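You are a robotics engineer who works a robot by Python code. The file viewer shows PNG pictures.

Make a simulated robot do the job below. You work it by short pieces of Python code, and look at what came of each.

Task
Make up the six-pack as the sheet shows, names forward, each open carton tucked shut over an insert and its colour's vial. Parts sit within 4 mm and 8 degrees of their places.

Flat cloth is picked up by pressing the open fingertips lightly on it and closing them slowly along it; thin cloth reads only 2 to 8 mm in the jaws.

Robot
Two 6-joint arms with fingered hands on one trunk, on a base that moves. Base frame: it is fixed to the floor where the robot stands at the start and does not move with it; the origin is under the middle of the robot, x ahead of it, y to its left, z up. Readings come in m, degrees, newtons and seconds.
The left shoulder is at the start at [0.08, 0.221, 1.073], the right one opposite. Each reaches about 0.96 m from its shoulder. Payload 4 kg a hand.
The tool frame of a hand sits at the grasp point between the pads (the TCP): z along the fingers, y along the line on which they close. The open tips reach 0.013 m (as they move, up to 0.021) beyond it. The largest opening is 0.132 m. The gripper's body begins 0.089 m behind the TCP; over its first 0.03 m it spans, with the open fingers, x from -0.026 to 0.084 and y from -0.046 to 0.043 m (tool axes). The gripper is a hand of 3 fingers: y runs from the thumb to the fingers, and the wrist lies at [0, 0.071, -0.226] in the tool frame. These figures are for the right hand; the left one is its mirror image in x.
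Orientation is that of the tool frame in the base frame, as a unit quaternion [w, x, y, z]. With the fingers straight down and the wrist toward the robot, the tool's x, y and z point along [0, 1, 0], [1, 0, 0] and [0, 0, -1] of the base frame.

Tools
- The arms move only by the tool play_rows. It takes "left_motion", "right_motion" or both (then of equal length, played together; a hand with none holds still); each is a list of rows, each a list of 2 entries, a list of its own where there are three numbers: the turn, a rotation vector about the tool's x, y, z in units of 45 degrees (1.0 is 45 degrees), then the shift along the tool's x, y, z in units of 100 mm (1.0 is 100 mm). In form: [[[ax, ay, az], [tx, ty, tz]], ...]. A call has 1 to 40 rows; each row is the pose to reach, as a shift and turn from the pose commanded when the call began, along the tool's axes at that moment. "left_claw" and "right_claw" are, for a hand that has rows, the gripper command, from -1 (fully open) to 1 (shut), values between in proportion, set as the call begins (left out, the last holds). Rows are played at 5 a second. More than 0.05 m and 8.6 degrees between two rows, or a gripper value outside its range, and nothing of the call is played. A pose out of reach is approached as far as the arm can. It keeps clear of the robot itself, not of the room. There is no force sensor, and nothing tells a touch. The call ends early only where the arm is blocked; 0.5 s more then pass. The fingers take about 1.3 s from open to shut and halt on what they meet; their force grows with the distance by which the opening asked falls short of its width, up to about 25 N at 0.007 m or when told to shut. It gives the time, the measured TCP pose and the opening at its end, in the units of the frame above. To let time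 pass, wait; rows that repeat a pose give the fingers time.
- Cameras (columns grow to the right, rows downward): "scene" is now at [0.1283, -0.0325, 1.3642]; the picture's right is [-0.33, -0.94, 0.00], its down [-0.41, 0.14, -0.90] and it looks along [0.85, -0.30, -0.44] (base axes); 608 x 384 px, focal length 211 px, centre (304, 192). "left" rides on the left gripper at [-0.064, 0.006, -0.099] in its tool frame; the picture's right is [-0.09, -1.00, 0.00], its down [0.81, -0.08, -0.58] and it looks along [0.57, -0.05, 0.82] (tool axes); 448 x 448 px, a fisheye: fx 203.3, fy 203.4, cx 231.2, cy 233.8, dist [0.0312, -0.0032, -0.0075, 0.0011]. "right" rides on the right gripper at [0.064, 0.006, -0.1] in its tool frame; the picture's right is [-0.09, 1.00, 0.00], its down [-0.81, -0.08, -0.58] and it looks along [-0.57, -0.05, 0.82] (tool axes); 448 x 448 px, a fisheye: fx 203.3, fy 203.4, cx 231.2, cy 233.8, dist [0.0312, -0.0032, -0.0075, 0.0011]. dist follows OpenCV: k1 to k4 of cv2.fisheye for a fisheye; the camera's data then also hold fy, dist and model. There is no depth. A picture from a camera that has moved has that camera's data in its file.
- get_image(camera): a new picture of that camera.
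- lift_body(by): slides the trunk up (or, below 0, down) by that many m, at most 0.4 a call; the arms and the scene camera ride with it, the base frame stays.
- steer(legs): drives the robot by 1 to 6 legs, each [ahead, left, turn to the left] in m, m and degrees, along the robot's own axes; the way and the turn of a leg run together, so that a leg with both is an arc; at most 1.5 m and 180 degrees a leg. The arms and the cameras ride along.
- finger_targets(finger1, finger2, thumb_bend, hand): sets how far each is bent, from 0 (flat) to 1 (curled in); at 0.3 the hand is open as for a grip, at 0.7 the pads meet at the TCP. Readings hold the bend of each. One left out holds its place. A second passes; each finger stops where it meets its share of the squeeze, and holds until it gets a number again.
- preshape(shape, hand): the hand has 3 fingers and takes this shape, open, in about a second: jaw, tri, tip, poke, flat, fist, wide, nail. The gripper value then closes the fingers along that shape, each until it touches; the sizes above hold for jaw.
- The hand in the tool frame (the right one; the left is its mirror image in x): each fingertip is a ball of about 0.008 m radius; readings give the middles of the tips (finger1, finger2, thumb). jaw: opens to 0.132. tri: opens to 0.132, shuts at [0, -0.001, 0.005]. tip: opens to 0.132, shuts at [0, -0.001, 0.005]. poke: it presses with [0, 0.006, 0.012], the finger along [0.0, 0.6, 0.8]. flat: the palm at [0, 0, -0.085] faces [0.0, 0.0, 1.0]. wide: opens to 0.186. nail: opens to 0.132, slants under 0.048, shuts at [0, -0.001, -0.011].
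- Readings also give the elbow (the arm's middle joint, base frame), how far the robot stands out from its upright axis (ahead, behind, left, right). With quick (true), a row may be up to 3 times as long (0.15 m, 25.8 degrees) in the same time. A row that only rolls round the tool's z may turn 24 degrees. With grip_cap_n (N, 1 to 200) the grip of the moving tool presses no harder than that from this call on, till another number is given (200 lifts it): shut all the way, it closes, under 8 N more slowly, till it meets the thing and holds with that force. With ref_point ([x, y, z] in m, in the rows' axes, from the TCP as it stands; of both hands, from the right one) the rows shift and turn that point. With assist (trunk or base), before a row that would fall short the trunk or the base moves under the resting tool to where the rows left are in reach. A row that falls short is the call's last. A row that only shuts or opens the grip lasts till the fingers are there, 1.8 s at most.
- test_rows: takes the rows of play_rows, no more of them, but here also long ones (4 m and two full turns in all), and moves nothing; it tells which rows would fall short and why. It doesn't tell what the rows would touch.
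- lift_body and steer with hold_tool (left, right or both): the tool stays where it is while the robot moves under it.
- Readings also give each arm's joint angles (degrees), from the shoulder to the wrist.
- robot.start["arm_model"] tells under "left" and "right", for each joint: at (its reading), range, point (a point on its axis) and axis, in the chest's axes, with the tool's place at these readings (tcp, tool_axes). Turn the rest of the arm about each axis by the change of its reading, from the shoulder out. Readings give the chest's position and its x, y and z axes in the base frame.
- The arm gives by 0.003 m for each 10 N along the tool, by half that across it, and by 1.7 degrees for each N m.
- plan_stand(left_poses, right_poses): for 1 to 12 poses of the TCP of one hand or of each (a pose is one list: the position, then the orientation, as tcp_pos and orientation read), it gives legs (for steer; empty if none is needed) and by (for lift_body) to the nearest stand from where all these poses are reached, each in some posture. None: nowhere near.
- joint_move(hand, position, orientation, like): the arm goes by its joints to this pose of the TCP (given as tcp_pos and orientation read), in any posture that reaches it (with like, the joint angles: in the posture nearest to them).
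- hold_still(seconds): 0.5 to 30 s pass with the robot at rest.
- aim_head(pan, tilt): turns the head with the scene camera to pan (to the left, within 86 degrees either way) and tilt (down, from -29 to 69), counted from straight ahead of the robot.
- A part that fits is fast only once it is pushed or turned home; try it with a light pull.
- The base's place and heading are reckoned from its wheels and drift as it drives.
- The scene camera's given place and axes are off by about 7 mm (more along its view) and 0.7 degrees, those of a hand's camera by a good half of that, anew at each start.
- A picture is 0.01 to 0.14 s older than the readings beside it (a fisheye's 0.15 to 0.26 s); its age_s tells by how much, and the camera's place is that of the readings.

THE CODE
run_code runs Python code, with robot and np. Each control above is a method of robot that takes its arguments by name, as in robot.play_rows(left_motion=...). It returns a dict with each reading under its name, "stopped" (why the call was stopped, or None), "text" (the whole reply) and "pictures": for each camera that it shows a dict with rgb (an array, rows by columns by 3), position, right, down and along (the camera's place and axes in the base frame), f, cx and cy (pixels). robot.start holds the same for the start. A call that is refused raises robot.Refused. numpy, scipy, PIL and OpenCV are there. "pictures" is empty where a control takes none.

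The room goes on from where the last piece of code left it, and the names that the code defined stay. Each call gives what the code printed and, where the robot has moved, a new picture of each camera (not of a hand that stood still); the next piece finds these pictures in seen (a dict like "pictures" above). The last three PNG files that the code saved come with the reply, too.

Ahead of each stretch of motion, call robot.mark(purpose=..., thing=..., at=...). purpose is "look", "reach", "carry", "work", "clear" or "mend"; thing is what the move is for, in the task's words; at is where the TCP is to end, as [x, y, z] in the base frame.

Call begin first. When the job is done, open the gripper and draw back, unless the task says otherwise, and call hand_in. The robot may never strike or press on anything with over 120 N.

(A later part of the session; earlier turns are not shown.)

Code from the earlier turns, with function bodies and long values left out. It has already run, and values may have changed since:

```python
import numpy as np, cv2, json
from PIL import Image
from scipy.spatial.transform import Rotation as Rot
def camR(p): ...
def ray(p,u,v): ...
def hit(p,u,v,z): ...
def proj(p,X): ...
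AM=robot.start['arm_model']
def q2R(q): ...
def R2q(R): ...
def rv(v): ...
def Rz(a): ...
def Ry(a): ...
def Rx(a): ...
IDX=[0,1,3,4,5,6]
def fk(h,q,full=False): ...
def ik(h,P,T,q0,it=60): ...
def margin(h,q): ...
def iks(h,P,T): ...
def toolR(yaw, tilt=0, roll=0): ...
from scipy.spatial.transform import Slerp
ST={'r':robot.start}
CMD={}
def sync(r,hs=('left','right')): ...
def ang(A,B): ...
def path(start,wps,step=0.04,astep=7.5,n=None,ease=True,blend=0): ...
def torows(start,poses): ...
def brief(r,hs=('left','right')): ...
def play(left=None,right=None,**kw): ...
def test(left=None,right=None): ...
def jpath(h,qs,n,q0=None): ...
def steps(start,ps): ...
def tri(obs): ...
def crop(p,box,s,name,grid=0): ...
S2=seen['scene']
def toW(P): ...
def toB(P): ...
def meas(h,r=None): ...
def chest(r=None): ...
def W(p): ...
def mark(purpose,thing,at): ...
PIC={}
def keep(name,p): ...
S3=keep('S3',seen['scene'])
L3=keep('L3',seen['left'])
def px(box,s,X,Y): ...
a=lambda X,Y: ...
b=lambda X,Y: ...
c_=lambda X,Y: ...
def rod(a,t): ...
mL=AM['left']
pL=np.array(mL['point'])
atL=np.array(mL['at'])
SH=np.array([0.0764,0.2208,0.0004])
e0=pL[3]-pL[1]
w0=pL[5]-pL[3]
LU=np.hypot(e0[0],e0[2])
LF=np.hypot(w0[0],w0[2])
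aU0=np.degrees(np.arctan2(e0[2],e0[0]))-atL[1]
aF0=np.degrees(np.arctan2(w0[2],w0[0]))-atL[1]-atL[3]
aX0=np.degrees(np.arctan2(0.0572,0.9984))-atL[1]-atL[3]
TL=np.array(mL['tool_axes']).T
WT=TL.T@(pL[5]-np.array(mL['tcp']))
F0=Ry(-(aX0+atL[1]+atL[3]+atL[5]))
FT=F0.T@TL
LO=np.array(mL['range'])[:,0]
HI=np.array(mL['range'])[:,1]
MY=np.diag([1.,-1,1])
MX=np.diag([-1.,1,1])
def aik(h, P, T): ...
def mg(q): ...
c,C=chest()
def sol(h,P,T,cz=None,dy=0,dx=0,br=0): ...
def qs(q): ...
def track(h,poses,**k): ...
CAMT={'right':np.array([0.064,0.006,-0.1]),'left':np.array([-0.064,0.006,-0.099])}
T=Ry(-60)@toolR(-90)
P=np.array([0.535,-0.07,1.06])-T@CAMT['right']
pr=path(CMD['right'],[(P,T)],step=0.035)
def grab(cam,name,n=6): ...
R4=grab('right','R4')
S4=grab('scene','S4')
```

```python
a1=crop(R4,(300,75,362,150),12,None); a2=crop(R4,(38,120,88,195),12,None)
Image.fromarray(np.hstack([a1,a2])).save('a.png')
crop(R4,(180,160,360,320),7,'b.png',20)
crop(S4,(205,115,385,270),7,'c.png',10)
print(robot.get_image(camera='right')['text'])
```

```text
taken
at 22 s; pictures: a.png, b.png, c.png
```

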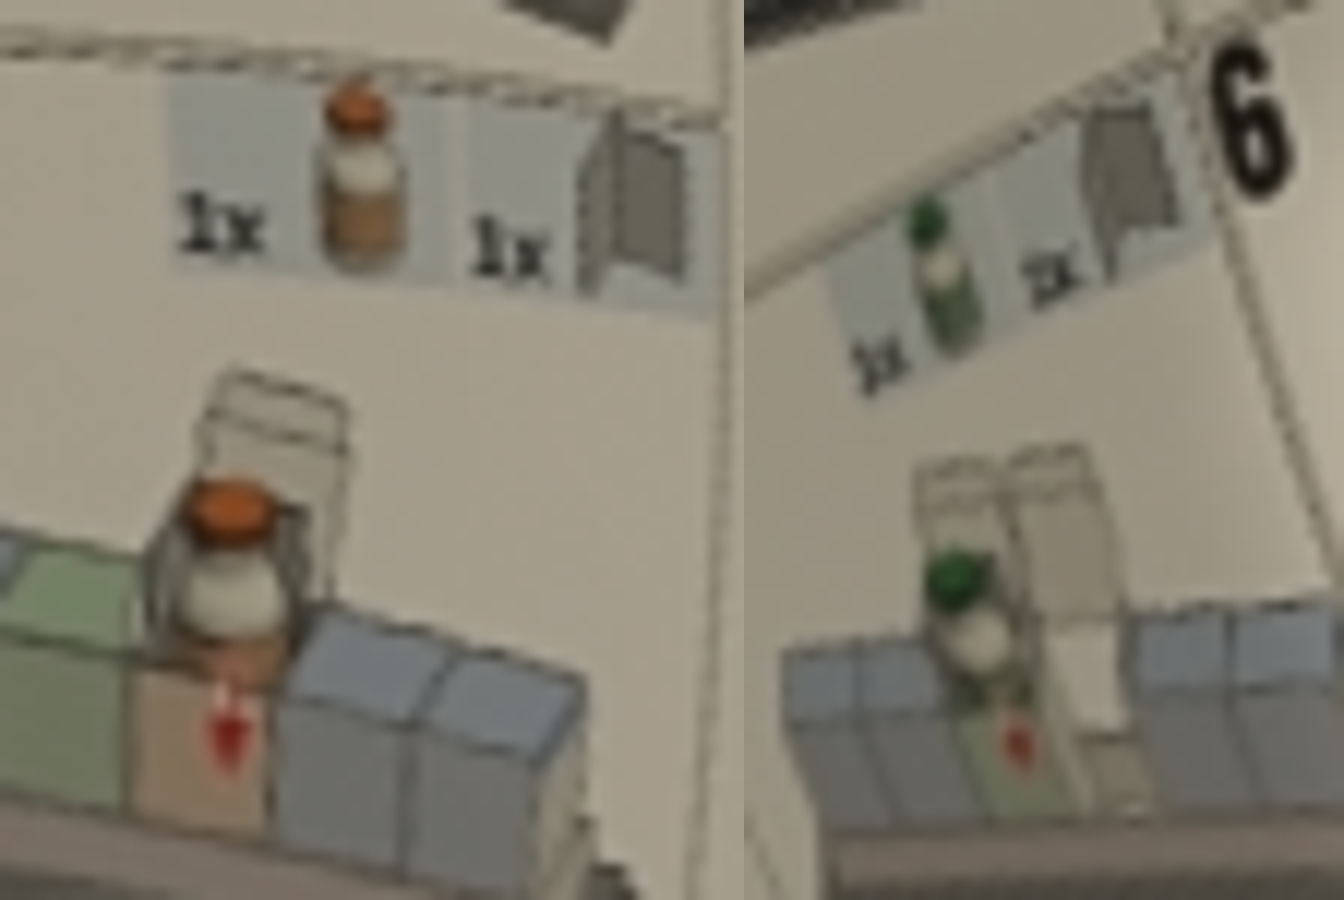

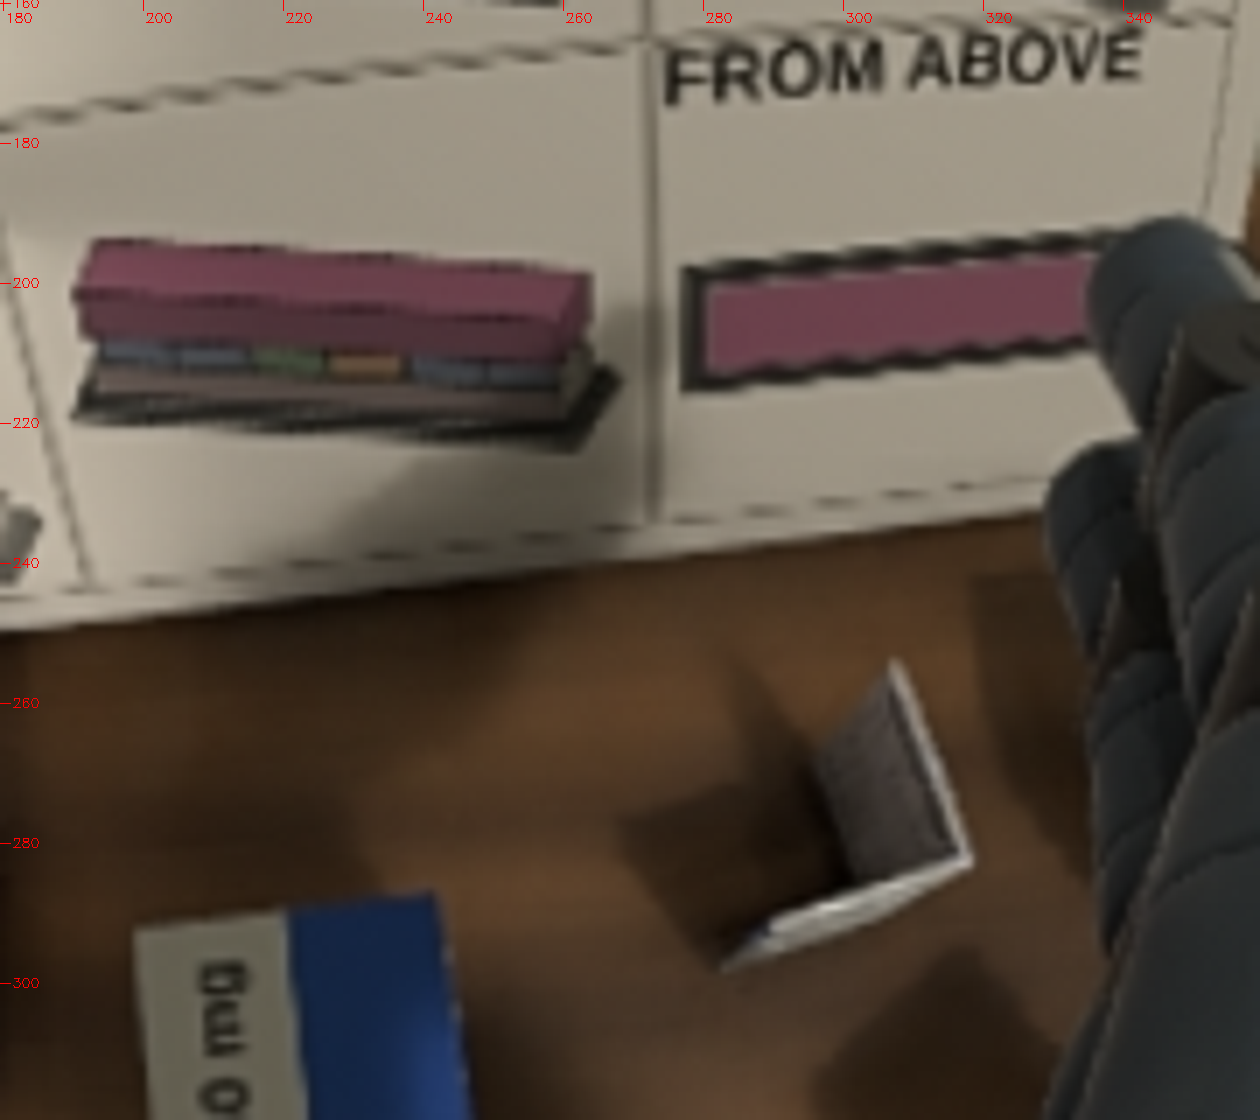

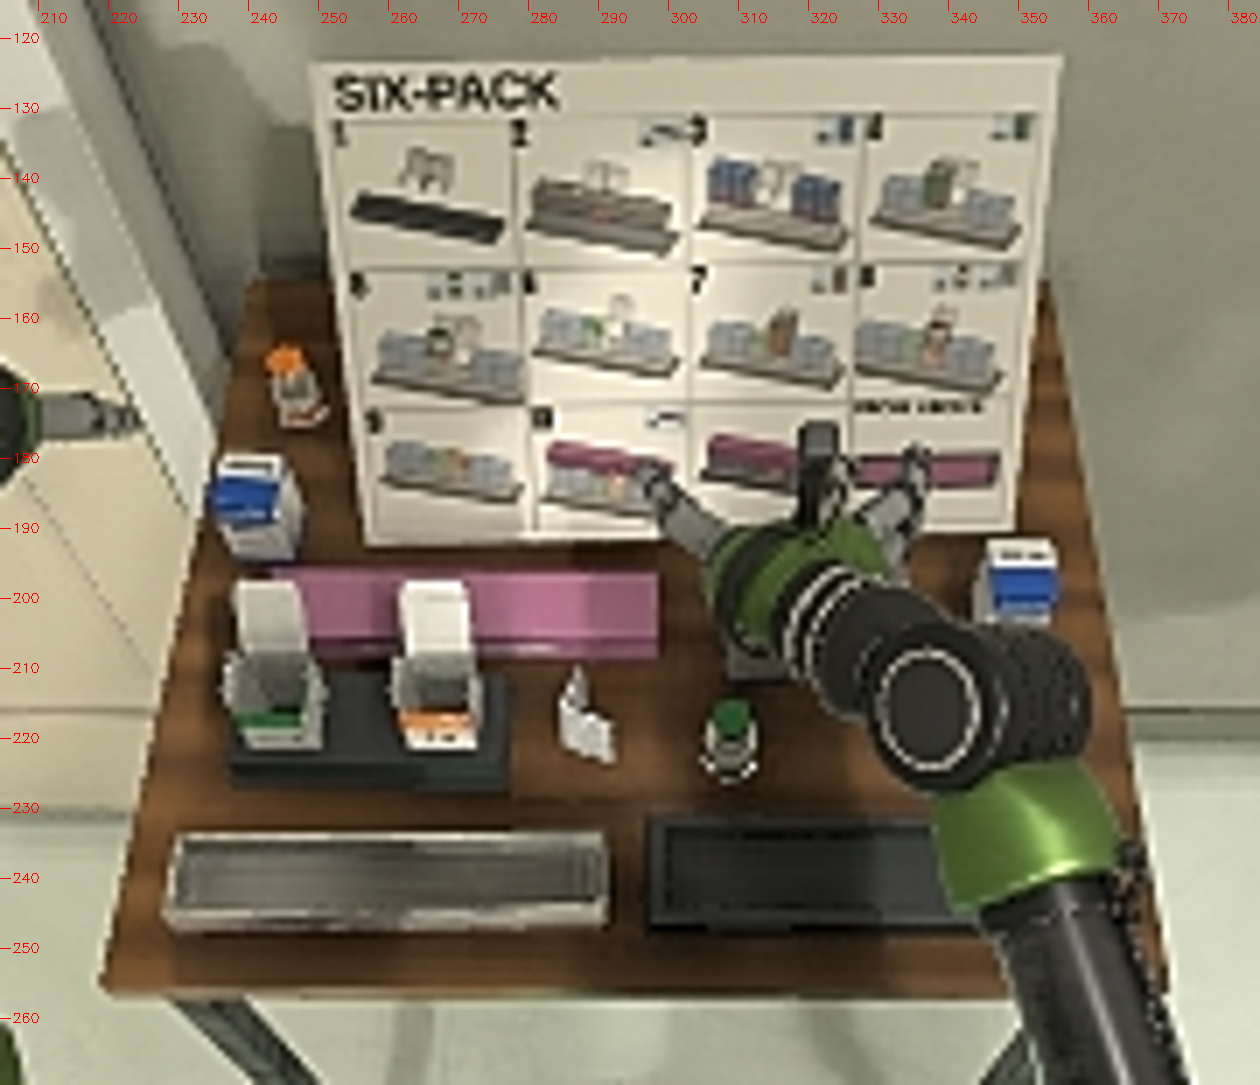

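```python
def show(name,P,yaws,czs=(1.33,1.41,1.5),roll=0,tilt=0,dy=0):
    for h in('left','right'):
        for yaw in yaws:
            print(name,h,yaw,' | '.join(qs(sol(h,P,toolR(yaw,tilt,roll),cz=cz,dy=dy)) for cz in czs))
show('tray',[0.39,0.165,0.83],[180])
show('slot1',[0.403,-0.018,0.87],[180,0]);show('slot5',[0.403,-0.172,0.87],[180]);show('slot6',[0.403,-0.21,0.87],[180,0])
show('b1',[0.62,0.27,0.865],[180]);show('b2',[0.55,-0.045,0.865],[270,90]);show('b3',[0.49,-0.16,0.865],[135,315]);show('b4',[0.575,-0.215,0.865],[180])
show('green',[0.465,0.245,0.89],[180]);show('orange',[0.465,0.145,0.89],[180]);show('lid',[0.567,0.14,0.83],[180]);show('ovial',[0.717,0.26,0.865],[90,135,180])
for roll in(-20,-10,10,20): print(roll,toolR(180,0,roll)[:,2]); show('b1',[0.62,0.27,0.865],[180],roll=roll)
```

```text
tray left 180 [-13, -19, 131, -9, -73, -168] m4 | [-13, -21, 119, -10, -59, -165] m7 | [-13, -19, 103, -12, -45, -162] m10
tray right 180 [-58, 13, 97, -33, -87, -127] m28 | [-58, 11, 86, -34, -76, -120] m39 | [-58, 13, 68, -38, -63, -110] m49
slot1 left 180 [-43, -1, 121, -26, -89, -144] m26 | [-43, -5, 111, -27, -77, -138] m34 | [-43, -5, 97, -29, -63, -130] m42
slot1 left 0 [-31, 15, 101, 37, -146, 56] m-31 | [-31, 13, 91, 28, -136, 46] m-21 | [-31, 13, 76, 23, -122, 37] m-7
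slot1 right 180 [-39, -4, 125, -24, -88, -147] m22 | [-39, -8, 114, -25, -75, -142] m30 | [-39, -9, 100, -27, -61, -135] m37
slot1 right 0 [-27, 13, 104, 35, -149, 52] m-34 | [-27, 10, 94, 26, -138, 42] m-23 | [-27, 10, 79, 21, -124, 34] m-9
slot5 left 180 [-57, 16, 99, -33, -91, -131] m24 | [-57, 13, 90, -33, -80, -124] m35 | [-57, 14, 74, -36, -68, -115] m47
slot5 right 180 [-11, -15, 134, -7, -81, -170] m2 | [-11, -18, 124, -8, -66, -168] m4 | [-11, -19, 109, -9, -51, -166] m6
slot6 left 180 [-59, 21, 92, -34, -90, -128] m25 | [-59, 19, 82, -34, -80, -121] m35 | [-59, 19, 66, -37, -67, -112] m48
slot6 left 0 [-47, 34, 71, 37, -128, 65] m-13 | [-47, 34, 58, 32, -118, 56] m-3 | [-47, 40, 32, 29, -100, 45] m15
slot6 right 180 [-3, -15, 135, -2, -80, -178] m-6 | [-3, -19, 124, -2, -65, -177] m-5 | [-3, -19, 109, -2, -50, -176] m-4
slot6 right 0 [-2, 6, 113, 3, -159, 4] m-44 | [-2, 3, 103, 2, -146, 3] m-31 | [-2, 2, 89, 2, -131, 2] m-16
b1 left 180 [6, 17, 97, 4, -75, 174] m-2 | [6, 14, 87, 4, -62, 173] m-1 | [6, 15, 72, 5, -47, 172] m0
b1 right 180 none | none | none
b2 left 270 [-35, 33, 72, -39, -124, -72] m-9 | [-35, 33, 59, -35, -114, -63] m1 | [-35, 39, 33, -32, -97, -51] m18
b2 left 90 [-22, 22, 89, 36, -93, 121] m22 | [-22, 20, 79, 37, -83, 113] m32 | [-22, 22, 62, 39, -71, 103] m44
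b2 right 270 [-13, 18, 95, 40, -100, 115] m15 | [-13, 16, 85, 39, -91, 107] m24 | [-13, 17, 69, 40, -79, 97] m36
b2 right 90 [-28, 26, 84, -43, -123, -82] m-8 | [-28, 24, 73, -38, -113, -73] m2 | [-28, 26, 55, -35, -100, -63] m15
b3 left 135 [-42, 19, 94, 2, -74, 177] m-5 | [-42, 17, 84, 2, -61, 177] m-5 | [-42, 18, 68, 2, -46, 176] m-4
b3 left 315 [-43, 44, 54, -2, -137, -3] m-22 | [-43, 46, 35, -2, -121, -2] m-6 | none
b3 right 135 [-17, 3, 116, -35, -96, -129] m19 | [-17, 0, 106, -35, -85, -121] m30 | [-17, 0, 91, -36, -73, -112] m42
b3 right 315 [-1, 15, 100, 43, -137, 73] m-22 | [-1, 13, 90, 36, -127, 62] m-12 | [-1, 13, 75, 31, -114, 53] m1
b4 left 180 [-46, 39, 62, -29, -73, -133] m39 | [-46, 40, 47, -32, -61, -125] m45 | none
b4 right 180 [-1, 10, 107, -1, -77, -179] m-7 | [-1, 7, 97, -1, -64, -179] m-7 | [-1, 7, 82, -1, -49, -179] m-7
green left 180 [5, -4, 128, 3, -85, 176] m-4 | [5, -9, 119, 3, -70, 175] m-3 | [5, -10, 105, 4, -55, 174] m-2
green right 180 [-56, 32, 79, -32, -86, -129] m29 | [-56, 30, 68, -33, -76, -122] m39 | [-56, 32, 50, -37, -62, -112] m48
orange left 180 [-13, -3, 127, -9, -85, -169] m3 | [-13, -7, 117, -9, -71, -167] m5 | [-13, -9, 104, -10, -56, -164] m8
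orange right 180 [-49, 20, 98, -29, -89, -138] m26 | [-49, 17, 89, -30, -78, -132] m37 | [-49, 16, 74, -32, -66, -124] m48
lid left 180 [-11, 8, 103, -7, -72, -169] m3 | [-11, 7, 92, -8, -59, -168] m4 | [-11, 8, 75, -10, -44, -165] m7
lid right 180 [-41, 28, 75, -26, -72, -138] m34 | [-41, 28, 61, -29, -60, -131] m41 | [-41, 35, 33, -38, -43, -116] m31
ovial left 90 [10, 48, 45, 40, -99, 85] m16 | none | none
ovial left 135 [9, 36, 66, 32, -78, 127] m37 | [9, 36, 53, 34, -67, 119] m48 | none
ovial left 180 [4, 32, 74, 3, -66, 176] m-4 | [4, 31, 62, 3, -54, 175] m-3 | [4, 36, 39, 5, -35, 173] m-1
ovial right 90 none | none | none
ovial right 135 none | none | none
ovial right 180 none | none | none
-20 [ 0.      0.342  -0.9397]
b1 left 180 [-3, 16, 96, -18, -72, 175] m-3 | [-3, 14, 86, -20, -60, 180] m-8 | [-3, 15, 69, -24, -46, -173] m-1
b1 right 180 [-41, 43, 53, -16, -54, -127] m45 | [-41, 47, 32, -22, -38, -119] m30 | none
-10 [ 0.      0.1736 -0.9848]
b1 left 180 [1, 16, 98, -7, -74, 174] m-2 | [1, 14, 87, -8, -61, 176] m-4 | [1, 15, 72, -9, -46, 179] m-7
b1 right 180 [-44, 49, 42, -24, -58, -126] m40 | none | none
10 [-0.     -0.1736 -0.9848]
b1 left 180 [11, 18, 96, 15, -75, 174] m-2 | [11, 15, 86, 16, -63, 171] m1 | [11, 16, 70, 20, -49, 165] m7
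b1 right 180 none | none | none
20 [-0.     -0.342  -0.9397]
b1 left 180 [15, 18, 93, 26, -76, 174] m-2 | [15, 17, 82, 28, -64, 168] m4 | [15, 18, 65, 33, -51, 158] m14
b1 right 180 none | none | none
at 22 s; pictures: none, as the robot has not moved
```

```python
def afk(h,q):
    q=np.radians(q); Z=rod([0,0,1],q[0])
    aU=q[1]+np.radians(aU0); aF=q[1]+q[3]+np.radians(aF0)
    E=SH+Z@np.array([LU*np.cos(aU),0,LU*np.sin(aU)]); Wp=E+Z@np.array([LF*np.cos(aF),0,LF*np.sin(aF)])
    T=Z@rod([0,-1,0],np.radians(aX0)+q[1]+q[3])@rod([1,0,0],-q[4])@rod([0,-1,0],q[5])@rod([1,0,0],-q[6])@FT
    P=Wp-T@WT
    if h=='right': return MY@P,MY@T@MX,MY@E
    return P,T,E
def wfk(h,q):
    c,C=chest(); P,T,E=afk(h,q); return c+C@P,C@T,c+C@E
def seg(a,b,r0,r1,n): return [np.r_[np.array(a)+(np.array(b)-np.array(a))*t,r0+(r1-r0)*t] for t in np.linspace(0,1,n)]
def spheres(h,P,T,w=0.132,arm=True):
    s=1 if h=='right' else -1; y=w/2+0.008; k=0.035+0.35*(w/2)+0.004
    L=[];N=[]
    for x,sg,nm in((0.012,1,'f'),(-0.012,1,'f'),(0,-1,'th')):
        q=seg([x,sg*y,0.005],[x,sg*k,-0.035],0.008,0.011,5)+seg([x,sg*k,-0.035],[x,sg*0.028,-0.09],0.011,0.013,5); L+=q; N+=[nm]*len(q)
    q=seg([0,0,-0.13],WT,0.046,0.05,5); L+=q; N+=['palm']*5
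    L+=[np.r_[s*0.066,0.006,-0.108,0.022],np.r_[s*0.05,0.006,-0.135,0.02]]; N+=['cam']*2
    L=np.array(L); L[:,:3]=L[:,:3]@T.T+P
    if arm:
        q=sol(h,P,T)
        if q is not None:
            E=wfk(h,q)[2]; c,C=chest(); S_=c+C@(SH*[1,-s,1])
            L=np.vstack([L,seg(P+T@WT,E,0.045,0.06,9),seg(E,S_,0.06,0.06,8)]); N+=['fore']*9+['upper']*8
    return L,N
OB={} # name:(centre,R,half)
def ob(n,lo,hi): lo=np.array(lo,float);hi=np.array(hi,float); OB[n]=((lo+hi)/2,np.eye(3),(hi-lo)/2)
ob('table',[0.335,-0.275,0.78],[0.87,0.32,0.81]); ob('tray',[0.362,0.043,0.81],[0.417,0.288,0.84]); ob('nest',[0.37,-0.245,0.81],[0.437,0.017,0.822])
ob('b1',[0.598,0.25,0.81],[0.642,0.292,0.88]); ob('b2',[0.528,-0.068,0.81],[0.57,-0.022,0.88]); ob('b3',[0.46,-0.19,0.81],[0.52,-0.13,0.88]); ob('b4',[0.552,-0.236,0.81],[0.6,-0.194,0.88])
ob('green',[0.46,0.22,0.81],[0.53,0.27,0.95]); ob('orange',[0.46,0.12,0.81],[0.53,0.17,0.95]); ob('lid',[0.543,0.015,0.81],[0.592,0.262,0.845])
ob('ins1',[0.465,0.045,0.81],[0.505,0.08,0.865]); ob('ins2',[0.545,-0.145,0.81],[0.59,-0.105,0.865]); ob('gvial',[0.46,-0.04,0.81],[0.49,-0.01,0.872]); ob('ovial',[0.70,0.245,0.81],[0.735,0.28,0.872])
print(tri([(S3,*px((205,115),7,1060,57)),(W(S2),*px((190,215),7,1002,65))]),tri([(S3,*px((205,115),7,1015,533)),(R4,*px((180,160),7,1200,500))]))
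OB['sheet']=(np.array([0.672,0.03,0.95]),Ry(19),np.array([0.004,0.19,0.145]))
ob('wall',[0.88,-2,0],[1,2,2]); ob('door',[0.72,0.42,0],[1,1.5,2])
def clear(h,poses,w=0.132,skip=(),other=True,top=4):
    best={}
    o='left' if h=='right' else 'right'
    Lo,No=spheres(o,*CMD[o],ST['r'][o+'_width'])
    for i,(P,T) in enumerate(poses):
        L,N=spheres(h,P,T,w)
        for n,(c,R,hf) in OB.items():
            if n in skip: continue
            d=np.linalg.norm(np.maximum(np.abs((L[:,:3]-c)@R)-hf,0),axis=1)-L[:,3]; j=d.argmin()
            if d[j]<best.get(n,(9,))[0]: best[n]=(d[j],i,N[j])
        if other:
            D=np.linalg.norm(L[:,None,:3]-Lo[None,:,:3],axis=2)-L[:,3,None]-Lo[None,:,3]; j,k=np.unravel_index(D.argmin(),D.shape)
            if D[j,k]<best.get('OTHER',(9,))[0]: best['OTHER']=(D[j,k],i,N[j]+'/'+No[k])
    Q=[sol(h,*p) for p in poses]
    print(h,'rows',len(poses),'step %.3f %.1f'%steps(CMD[h],list(poses)),'min margin %.0f'%min(-99 if q is None else mg(q) for q in Q),'dq %.0f'%max([np.abs(a-b).max() for a,b in zip(Q,Q[1:]) if a is not None and b is not None]+[0]),
      '; '.join('%s %.0fmm row%d %s'%(n,v[0]*1000,v[1],v[2]) for n,v in sorted(best.items(),key=lambda x:x[1][0])[:top]))
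from scipy.interpolate import PchipInterpolator
def resample(start,dense,step=0.04,astep=7.8,n=None):
    a=[start]+dense
    d=np.r_[0,np.cumsum([max(np.linalg.norm(y[0]-x[0])/step,ang(x[1],y[1])/astep,1e-9) for x,y in zip(a,a[1:])])]
    n=n or int(np.ceil(d[-1]))+1; w=np.ones(n)
    if n>=3: w[0]=.6; w[-1]=.4
    s=np.minimum(np.cumsum(w)/w.sum()*d[-1],d[-1]); sl=Slerp(d,Rot.from_matrix([x[1] for x in a])); PP=np.array([x[0] for x in a])
    return [(np.array([np.interp(x,d,PP[:,k]) for k in range(3)]),sl([x]).as_matrix()[0]) for x in s]
def jway(h,goals,start=None,**k):
    start=start or CMD[h]
    Q=np.array([sol(h,*start)]+[sol(h,*g) if len(g)==2 else np.array(g,float) for g in goals])
    d=np.r_[0,np.cumsum(np.abs(np.diff(Q,axis=0)).max(1))]; f=PchipInterpolator(d,Q) if len(Q)>2 else (lambda x:Q[0]+(Q[1]-Q[0])*x/d[-1])
    dense=[wfk(h,f(x))[:2] for x in np.linspace(0,d[-1],121)[1:]]
    if len(goals[-1])==2: dense[-1]=(np.array(goals[-1][0],float),goals[-1][1])
    return resample(start,dense,**k)
print(wfk('right',sol('right',*CMD['right']))[0],CMD['right'][0])
G=(np.array([0.39,0.15,0.955]),toolR(180))
pr=jway('right',[G]); clear('right',pr); track('right',pr)
```

```text
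(array([ 0.7733, -0.2025,  1.0915]), [[-0.9, 1.1], [0.6, -0.8]]) (array([ 0.6292, -0.2126,  0.8337]), [[0.2, -0.5], [-0.8, 2.0]])
[ 0.5896 -0.064   0.9545] [ 0.5896 -0.064   0.9546]
right rows 35 step 0.017 7.7 min margin 22 dq 7 orange -10mm row20 th; green 40mm row24 th; OTHER 52mm row34 palm/fore; sheet 56mm row3 f
[ 0.592 -0.059  0.959] [-16, -8, 110, 38, -45, 65] m37
[ 0.595 -0.049  0.966] [-17, -7, 110, 36, -47, 60] m37
[ 0.598 -0.039  0.974] [-18, -7, 110, 34, -48, 54] m37
[ 0.6   -0.027  0.981] [-20, -6, 110, 32, -49, 49] m37
[ 0.601 -0.014  0.989] [-21, -6, 109, 30, -51, 43] m38
[ 0.601 -0.001  0.995] [-22, -5, 109, 28, -52, 38] m38
[0.6   0.014 1.001] [-23, -4, 109, 26, -53, 32] m38
[0.597 0.029 1.007] [-24, -4, 109, 24, -55, 27] m38
[0.594 0.044 1.012] [-25, -3, 109, 22, -56, 21] m38
[0.59  0.06  1.016] [-26, -3, 109, 20, -57, 15] m38
[0.585 0.075 1.018] [-28, -2, 109, 18, -59, 10] m38
[0.578 0.091 1.02 ] [-29, -1, 108, 16, -60, 4] m39
[0.571 0.106 1.021] [-30, -1, 108, 14, -61, -1] m39
[0.563 0.121 1.021] [-31, 0, 108, 12, -63, -7] m39
[0.554 0.135 1.019] [-32, 0, 108, 10, -64, -13] m39
[0.544 0.148 1.017] [-33, 1, 108, 8, -65, -19] m39
[0.534 0.16  1.014] [-35, 2, 108, 6, -67, -24] m39
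[0.524 0.171 1.009] [-36, 2, 107, 4, -68, -30] m40
[0.513 0.181 1.005] [-37, 3, 107, 2, -70, -36] m40
[0.502 0.189 0.999] [-38, 4, 107, 0, -71, -42] m40
[0.491 0.195 0.993] [-40, 4, 107, -2, -73, -48] m40
[0.48  0.201 0.987] [-41, 5, 107, -5, -74, -54] m40
[0.47  0.204 0.98 ] [-42, 5, 107, -7, -75, -60] m40
[0.459 0.206 0.973] [-43, 6, 106, -9, -77, -66] m38
[0.45  0.206 0.967] [-45, 7, 106, -11, -78, -72] m37
[0.44  0.205 0.961] [-46, 7, 106, -13, -80, -78] m35
[0.432 0.202 0.956] [-47, 8, 106, -16, -81, -84] m34
[0.424 0.198 0.952] [-48, 9, 106, -18, -83, -90] m32
[0.417 0.193 0.948] [-50, 9, 106, -20, -84, -97] m31
[0.41  0.187 0.946] [-51, 10, 105, -22, -86, -103] m29
[0.405 0.179 0.946] [-52, 11, 105, -25, -87, -110] m28
[0.4   0.171 0.946] [-54, 11, 105, -27, -89, -116] m26
[0.395 0.163 0.949] [-55, 12, 105, -29, -91, -123] m24
[0.391 0.154 0.953] [-56, 13, 105, -32, -92, -129] m23
[0.39  0.15  0.955] [-57, 13, 105, -33, -93, -132] m22
at 22 s; pictures: none, as the robot has not moved
```

```python
OB['sheet']=(np.array([0.692,0.003,0.95]),Ry(26),np.array([0.004,0.213,0.155]))
G=(np.array([0.39,0.145,0.95]),toolR(180))
pr=jway('right',[[-25,-8,0,121,0,-70,-35],G]); clear('right',pr)
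for p in pr[::3]: print(p[0],qs(sol('right',*p)))
```

```text
right rows 35 step 0.016 7.8 min margin 23 dq 6 orange -9mm row32 th; ins1 51mm row26 th; OTHER 55mm row34 palm/fore; b2 65mm row21 th
[ 0.5923 -0.0656  0.964 ] [-15, -8, 111, 38, -45, 65] m36
[ 0.5998 -0.0649  1.0075] [-16, -8, 114, 31, -50, 48] m33
[ 0.5981 -0.0505  1.0406] [-17, -8, 117, 24, -54, 31] m30
[ 0.588  -0.0257  1.0587] [-19, -8, 119, 18, -58, 13] m28
[0.5705 0.0038 1.0594] [-21, -8, 120, 11, -63, -4] m27
[0.5465 0.0311 1.0433] [-23, -8, 121, 4, -67, -23] m26
[0.5178 0.0506 1.0144] [-26, -8, 121, -2, -71, -41] m26
[0.4899 0.0695 0.9852] [-30, -6, 120, -8, -76, -59] m27
[0.4641 0.0886 0.9613] [-35, -3, 118, -14, -80, -77] m29
[0.4401 0.1068 0.9458] [-41, 1, 115, -20, -84, -94] m31
[0.4169 0.1246 0.941 ] [-48, 6, 110, -26, -88, -112] m27
[0.3933 0.1426 0.9482] [-56, 12, 106, -32, -92, -130] m23
at 22 s; pictures: none, as the robot has not moved
```

```python
def claw(w): return float(np.clip(1-2*w/0.132,-1,1))
G=(np.array([0.387,0.15,0.945]),toolR(180))
pr=jway('right',[[-25,-10,0,123,0,-78,-35],G],astep=8.2); clear('right',pr,w=0.074)
mark('reach','six-pack tray',G[0])
r=play(right=pr,right_claw=claw(0.074)); print(r['right_fingertips'],r['right_bend'])
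R5=grab('right','R5'); S5=grab('scene','S5'); L5=grab('left','L5')
crop(R5,(40,0,420,400),3.5,'a.png',20)
```

```text
right rows 33 step 0.015 8.2 min margin 23 dq 7 orange 7mm row29 th; ins1 45mm row25 th; OTHER 48mm row32 palm/fore; gvial 61mm row21 th
t 29.6 stopped None chest [0.2794, -0.0041, 1.4107]
  right [0.3867 0.1517 0.9452] err mm [-0.3  1.7  0.2] deg 0.3 w 0.0746 q [-58.0, 12.2, 0.0, 104.4, -33.1, -92.1, -130.5]
[[0.0116, 0.0452, 0.0057], [-0.0114, 0.0447, 0.0068], [-0.0002, -0.0457, 0.0033]] [0.48, 0.48, 0.47]
at 30 s; pictures: scene, right, a.png
```

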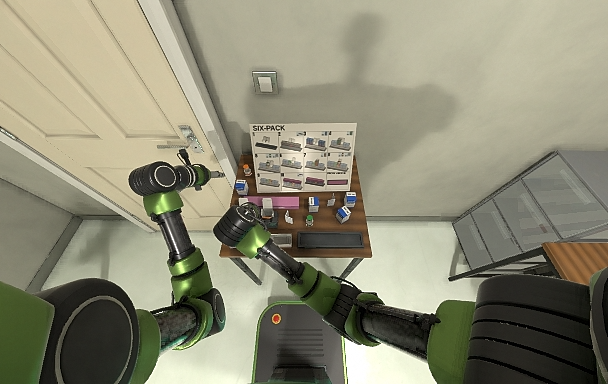

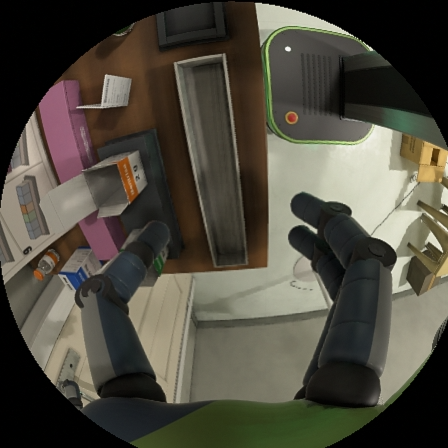

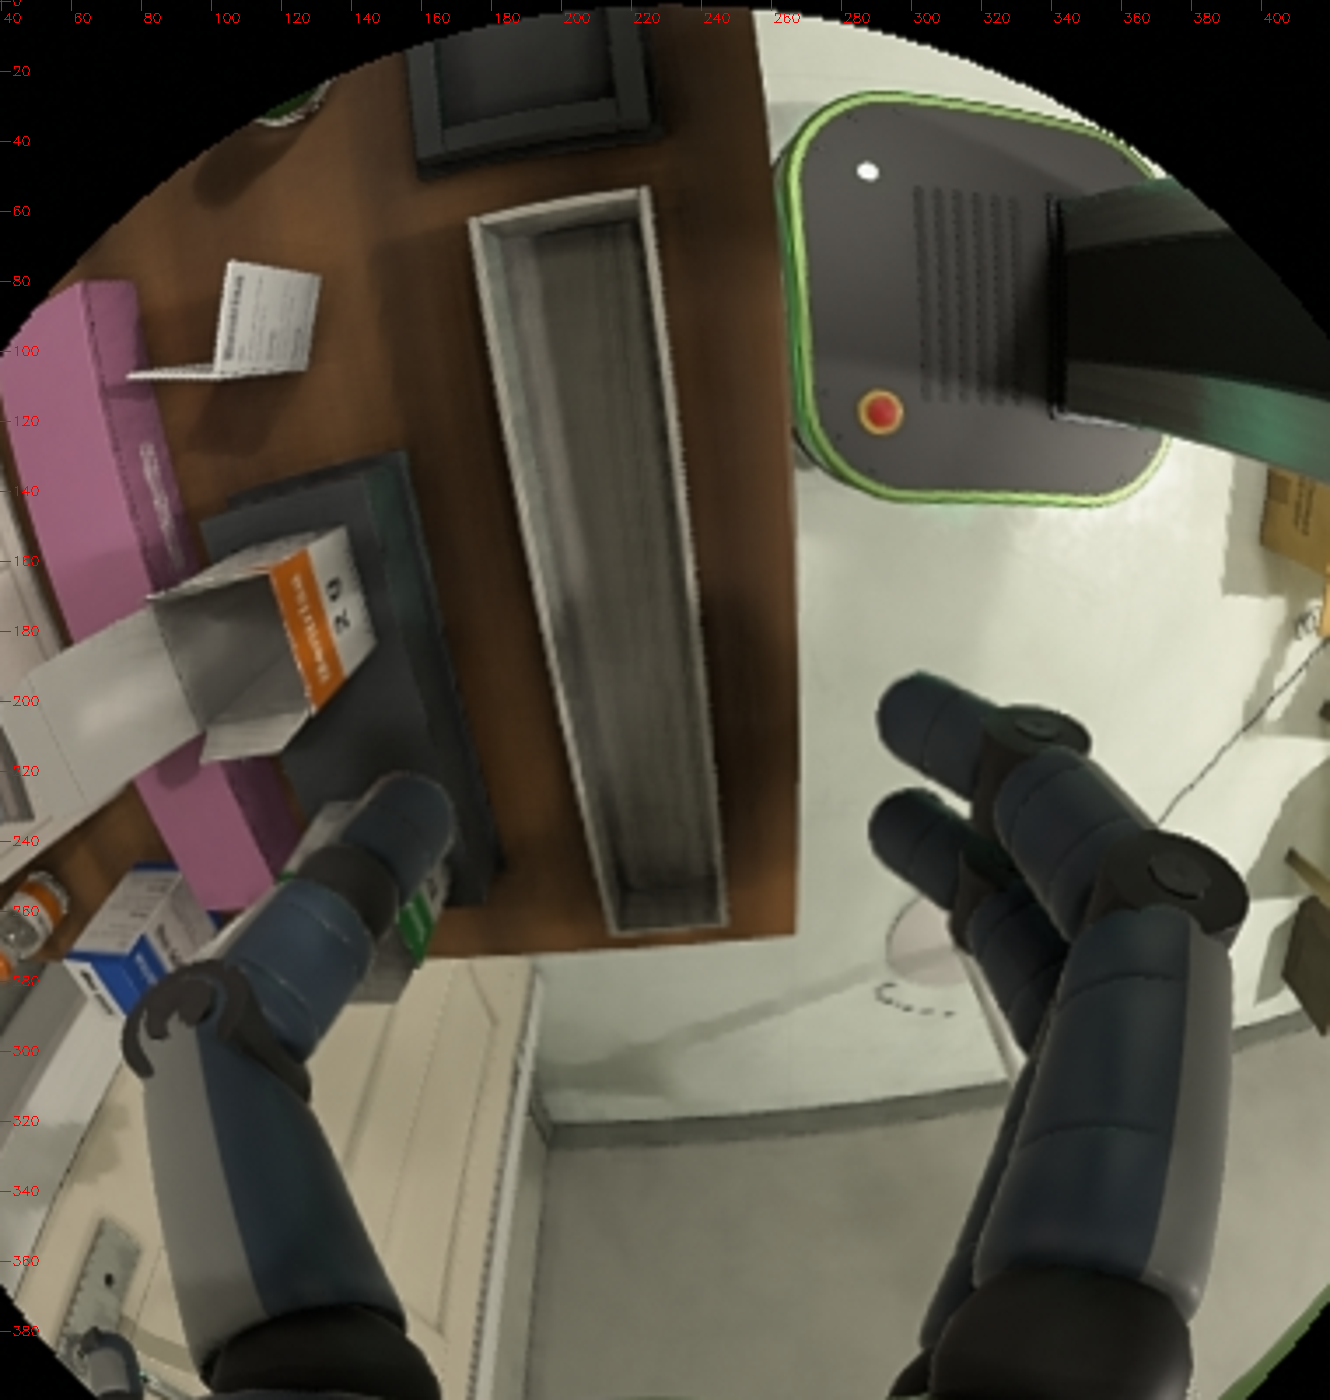

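```python
def gam(p,g=0.7):
    a=(p['rgb'] if isinstance(p,dict) else p).astype(float)/255; return (a**g*255).astype(np.uint8)
crop(gam(R5),(50,0,270,150),6.5,'a.png',10)
crop(gam(R5),(20,130,280,300),5.5,'b.png',10)
crop(gam(L5),(190,90,448,410),4.5,'c.png',20)
print(L5['position'],L3['position'],L5['along'],L3['along'])
```

```text
[0.5387 0.3402 1.1562] [0.5392 0.339  1.1566] [-0.0457  0.0369 -0.9983] [-0.0459  0.0369 -0.9983]
at 30 s; pictures: a.png, b.png, c.png
```

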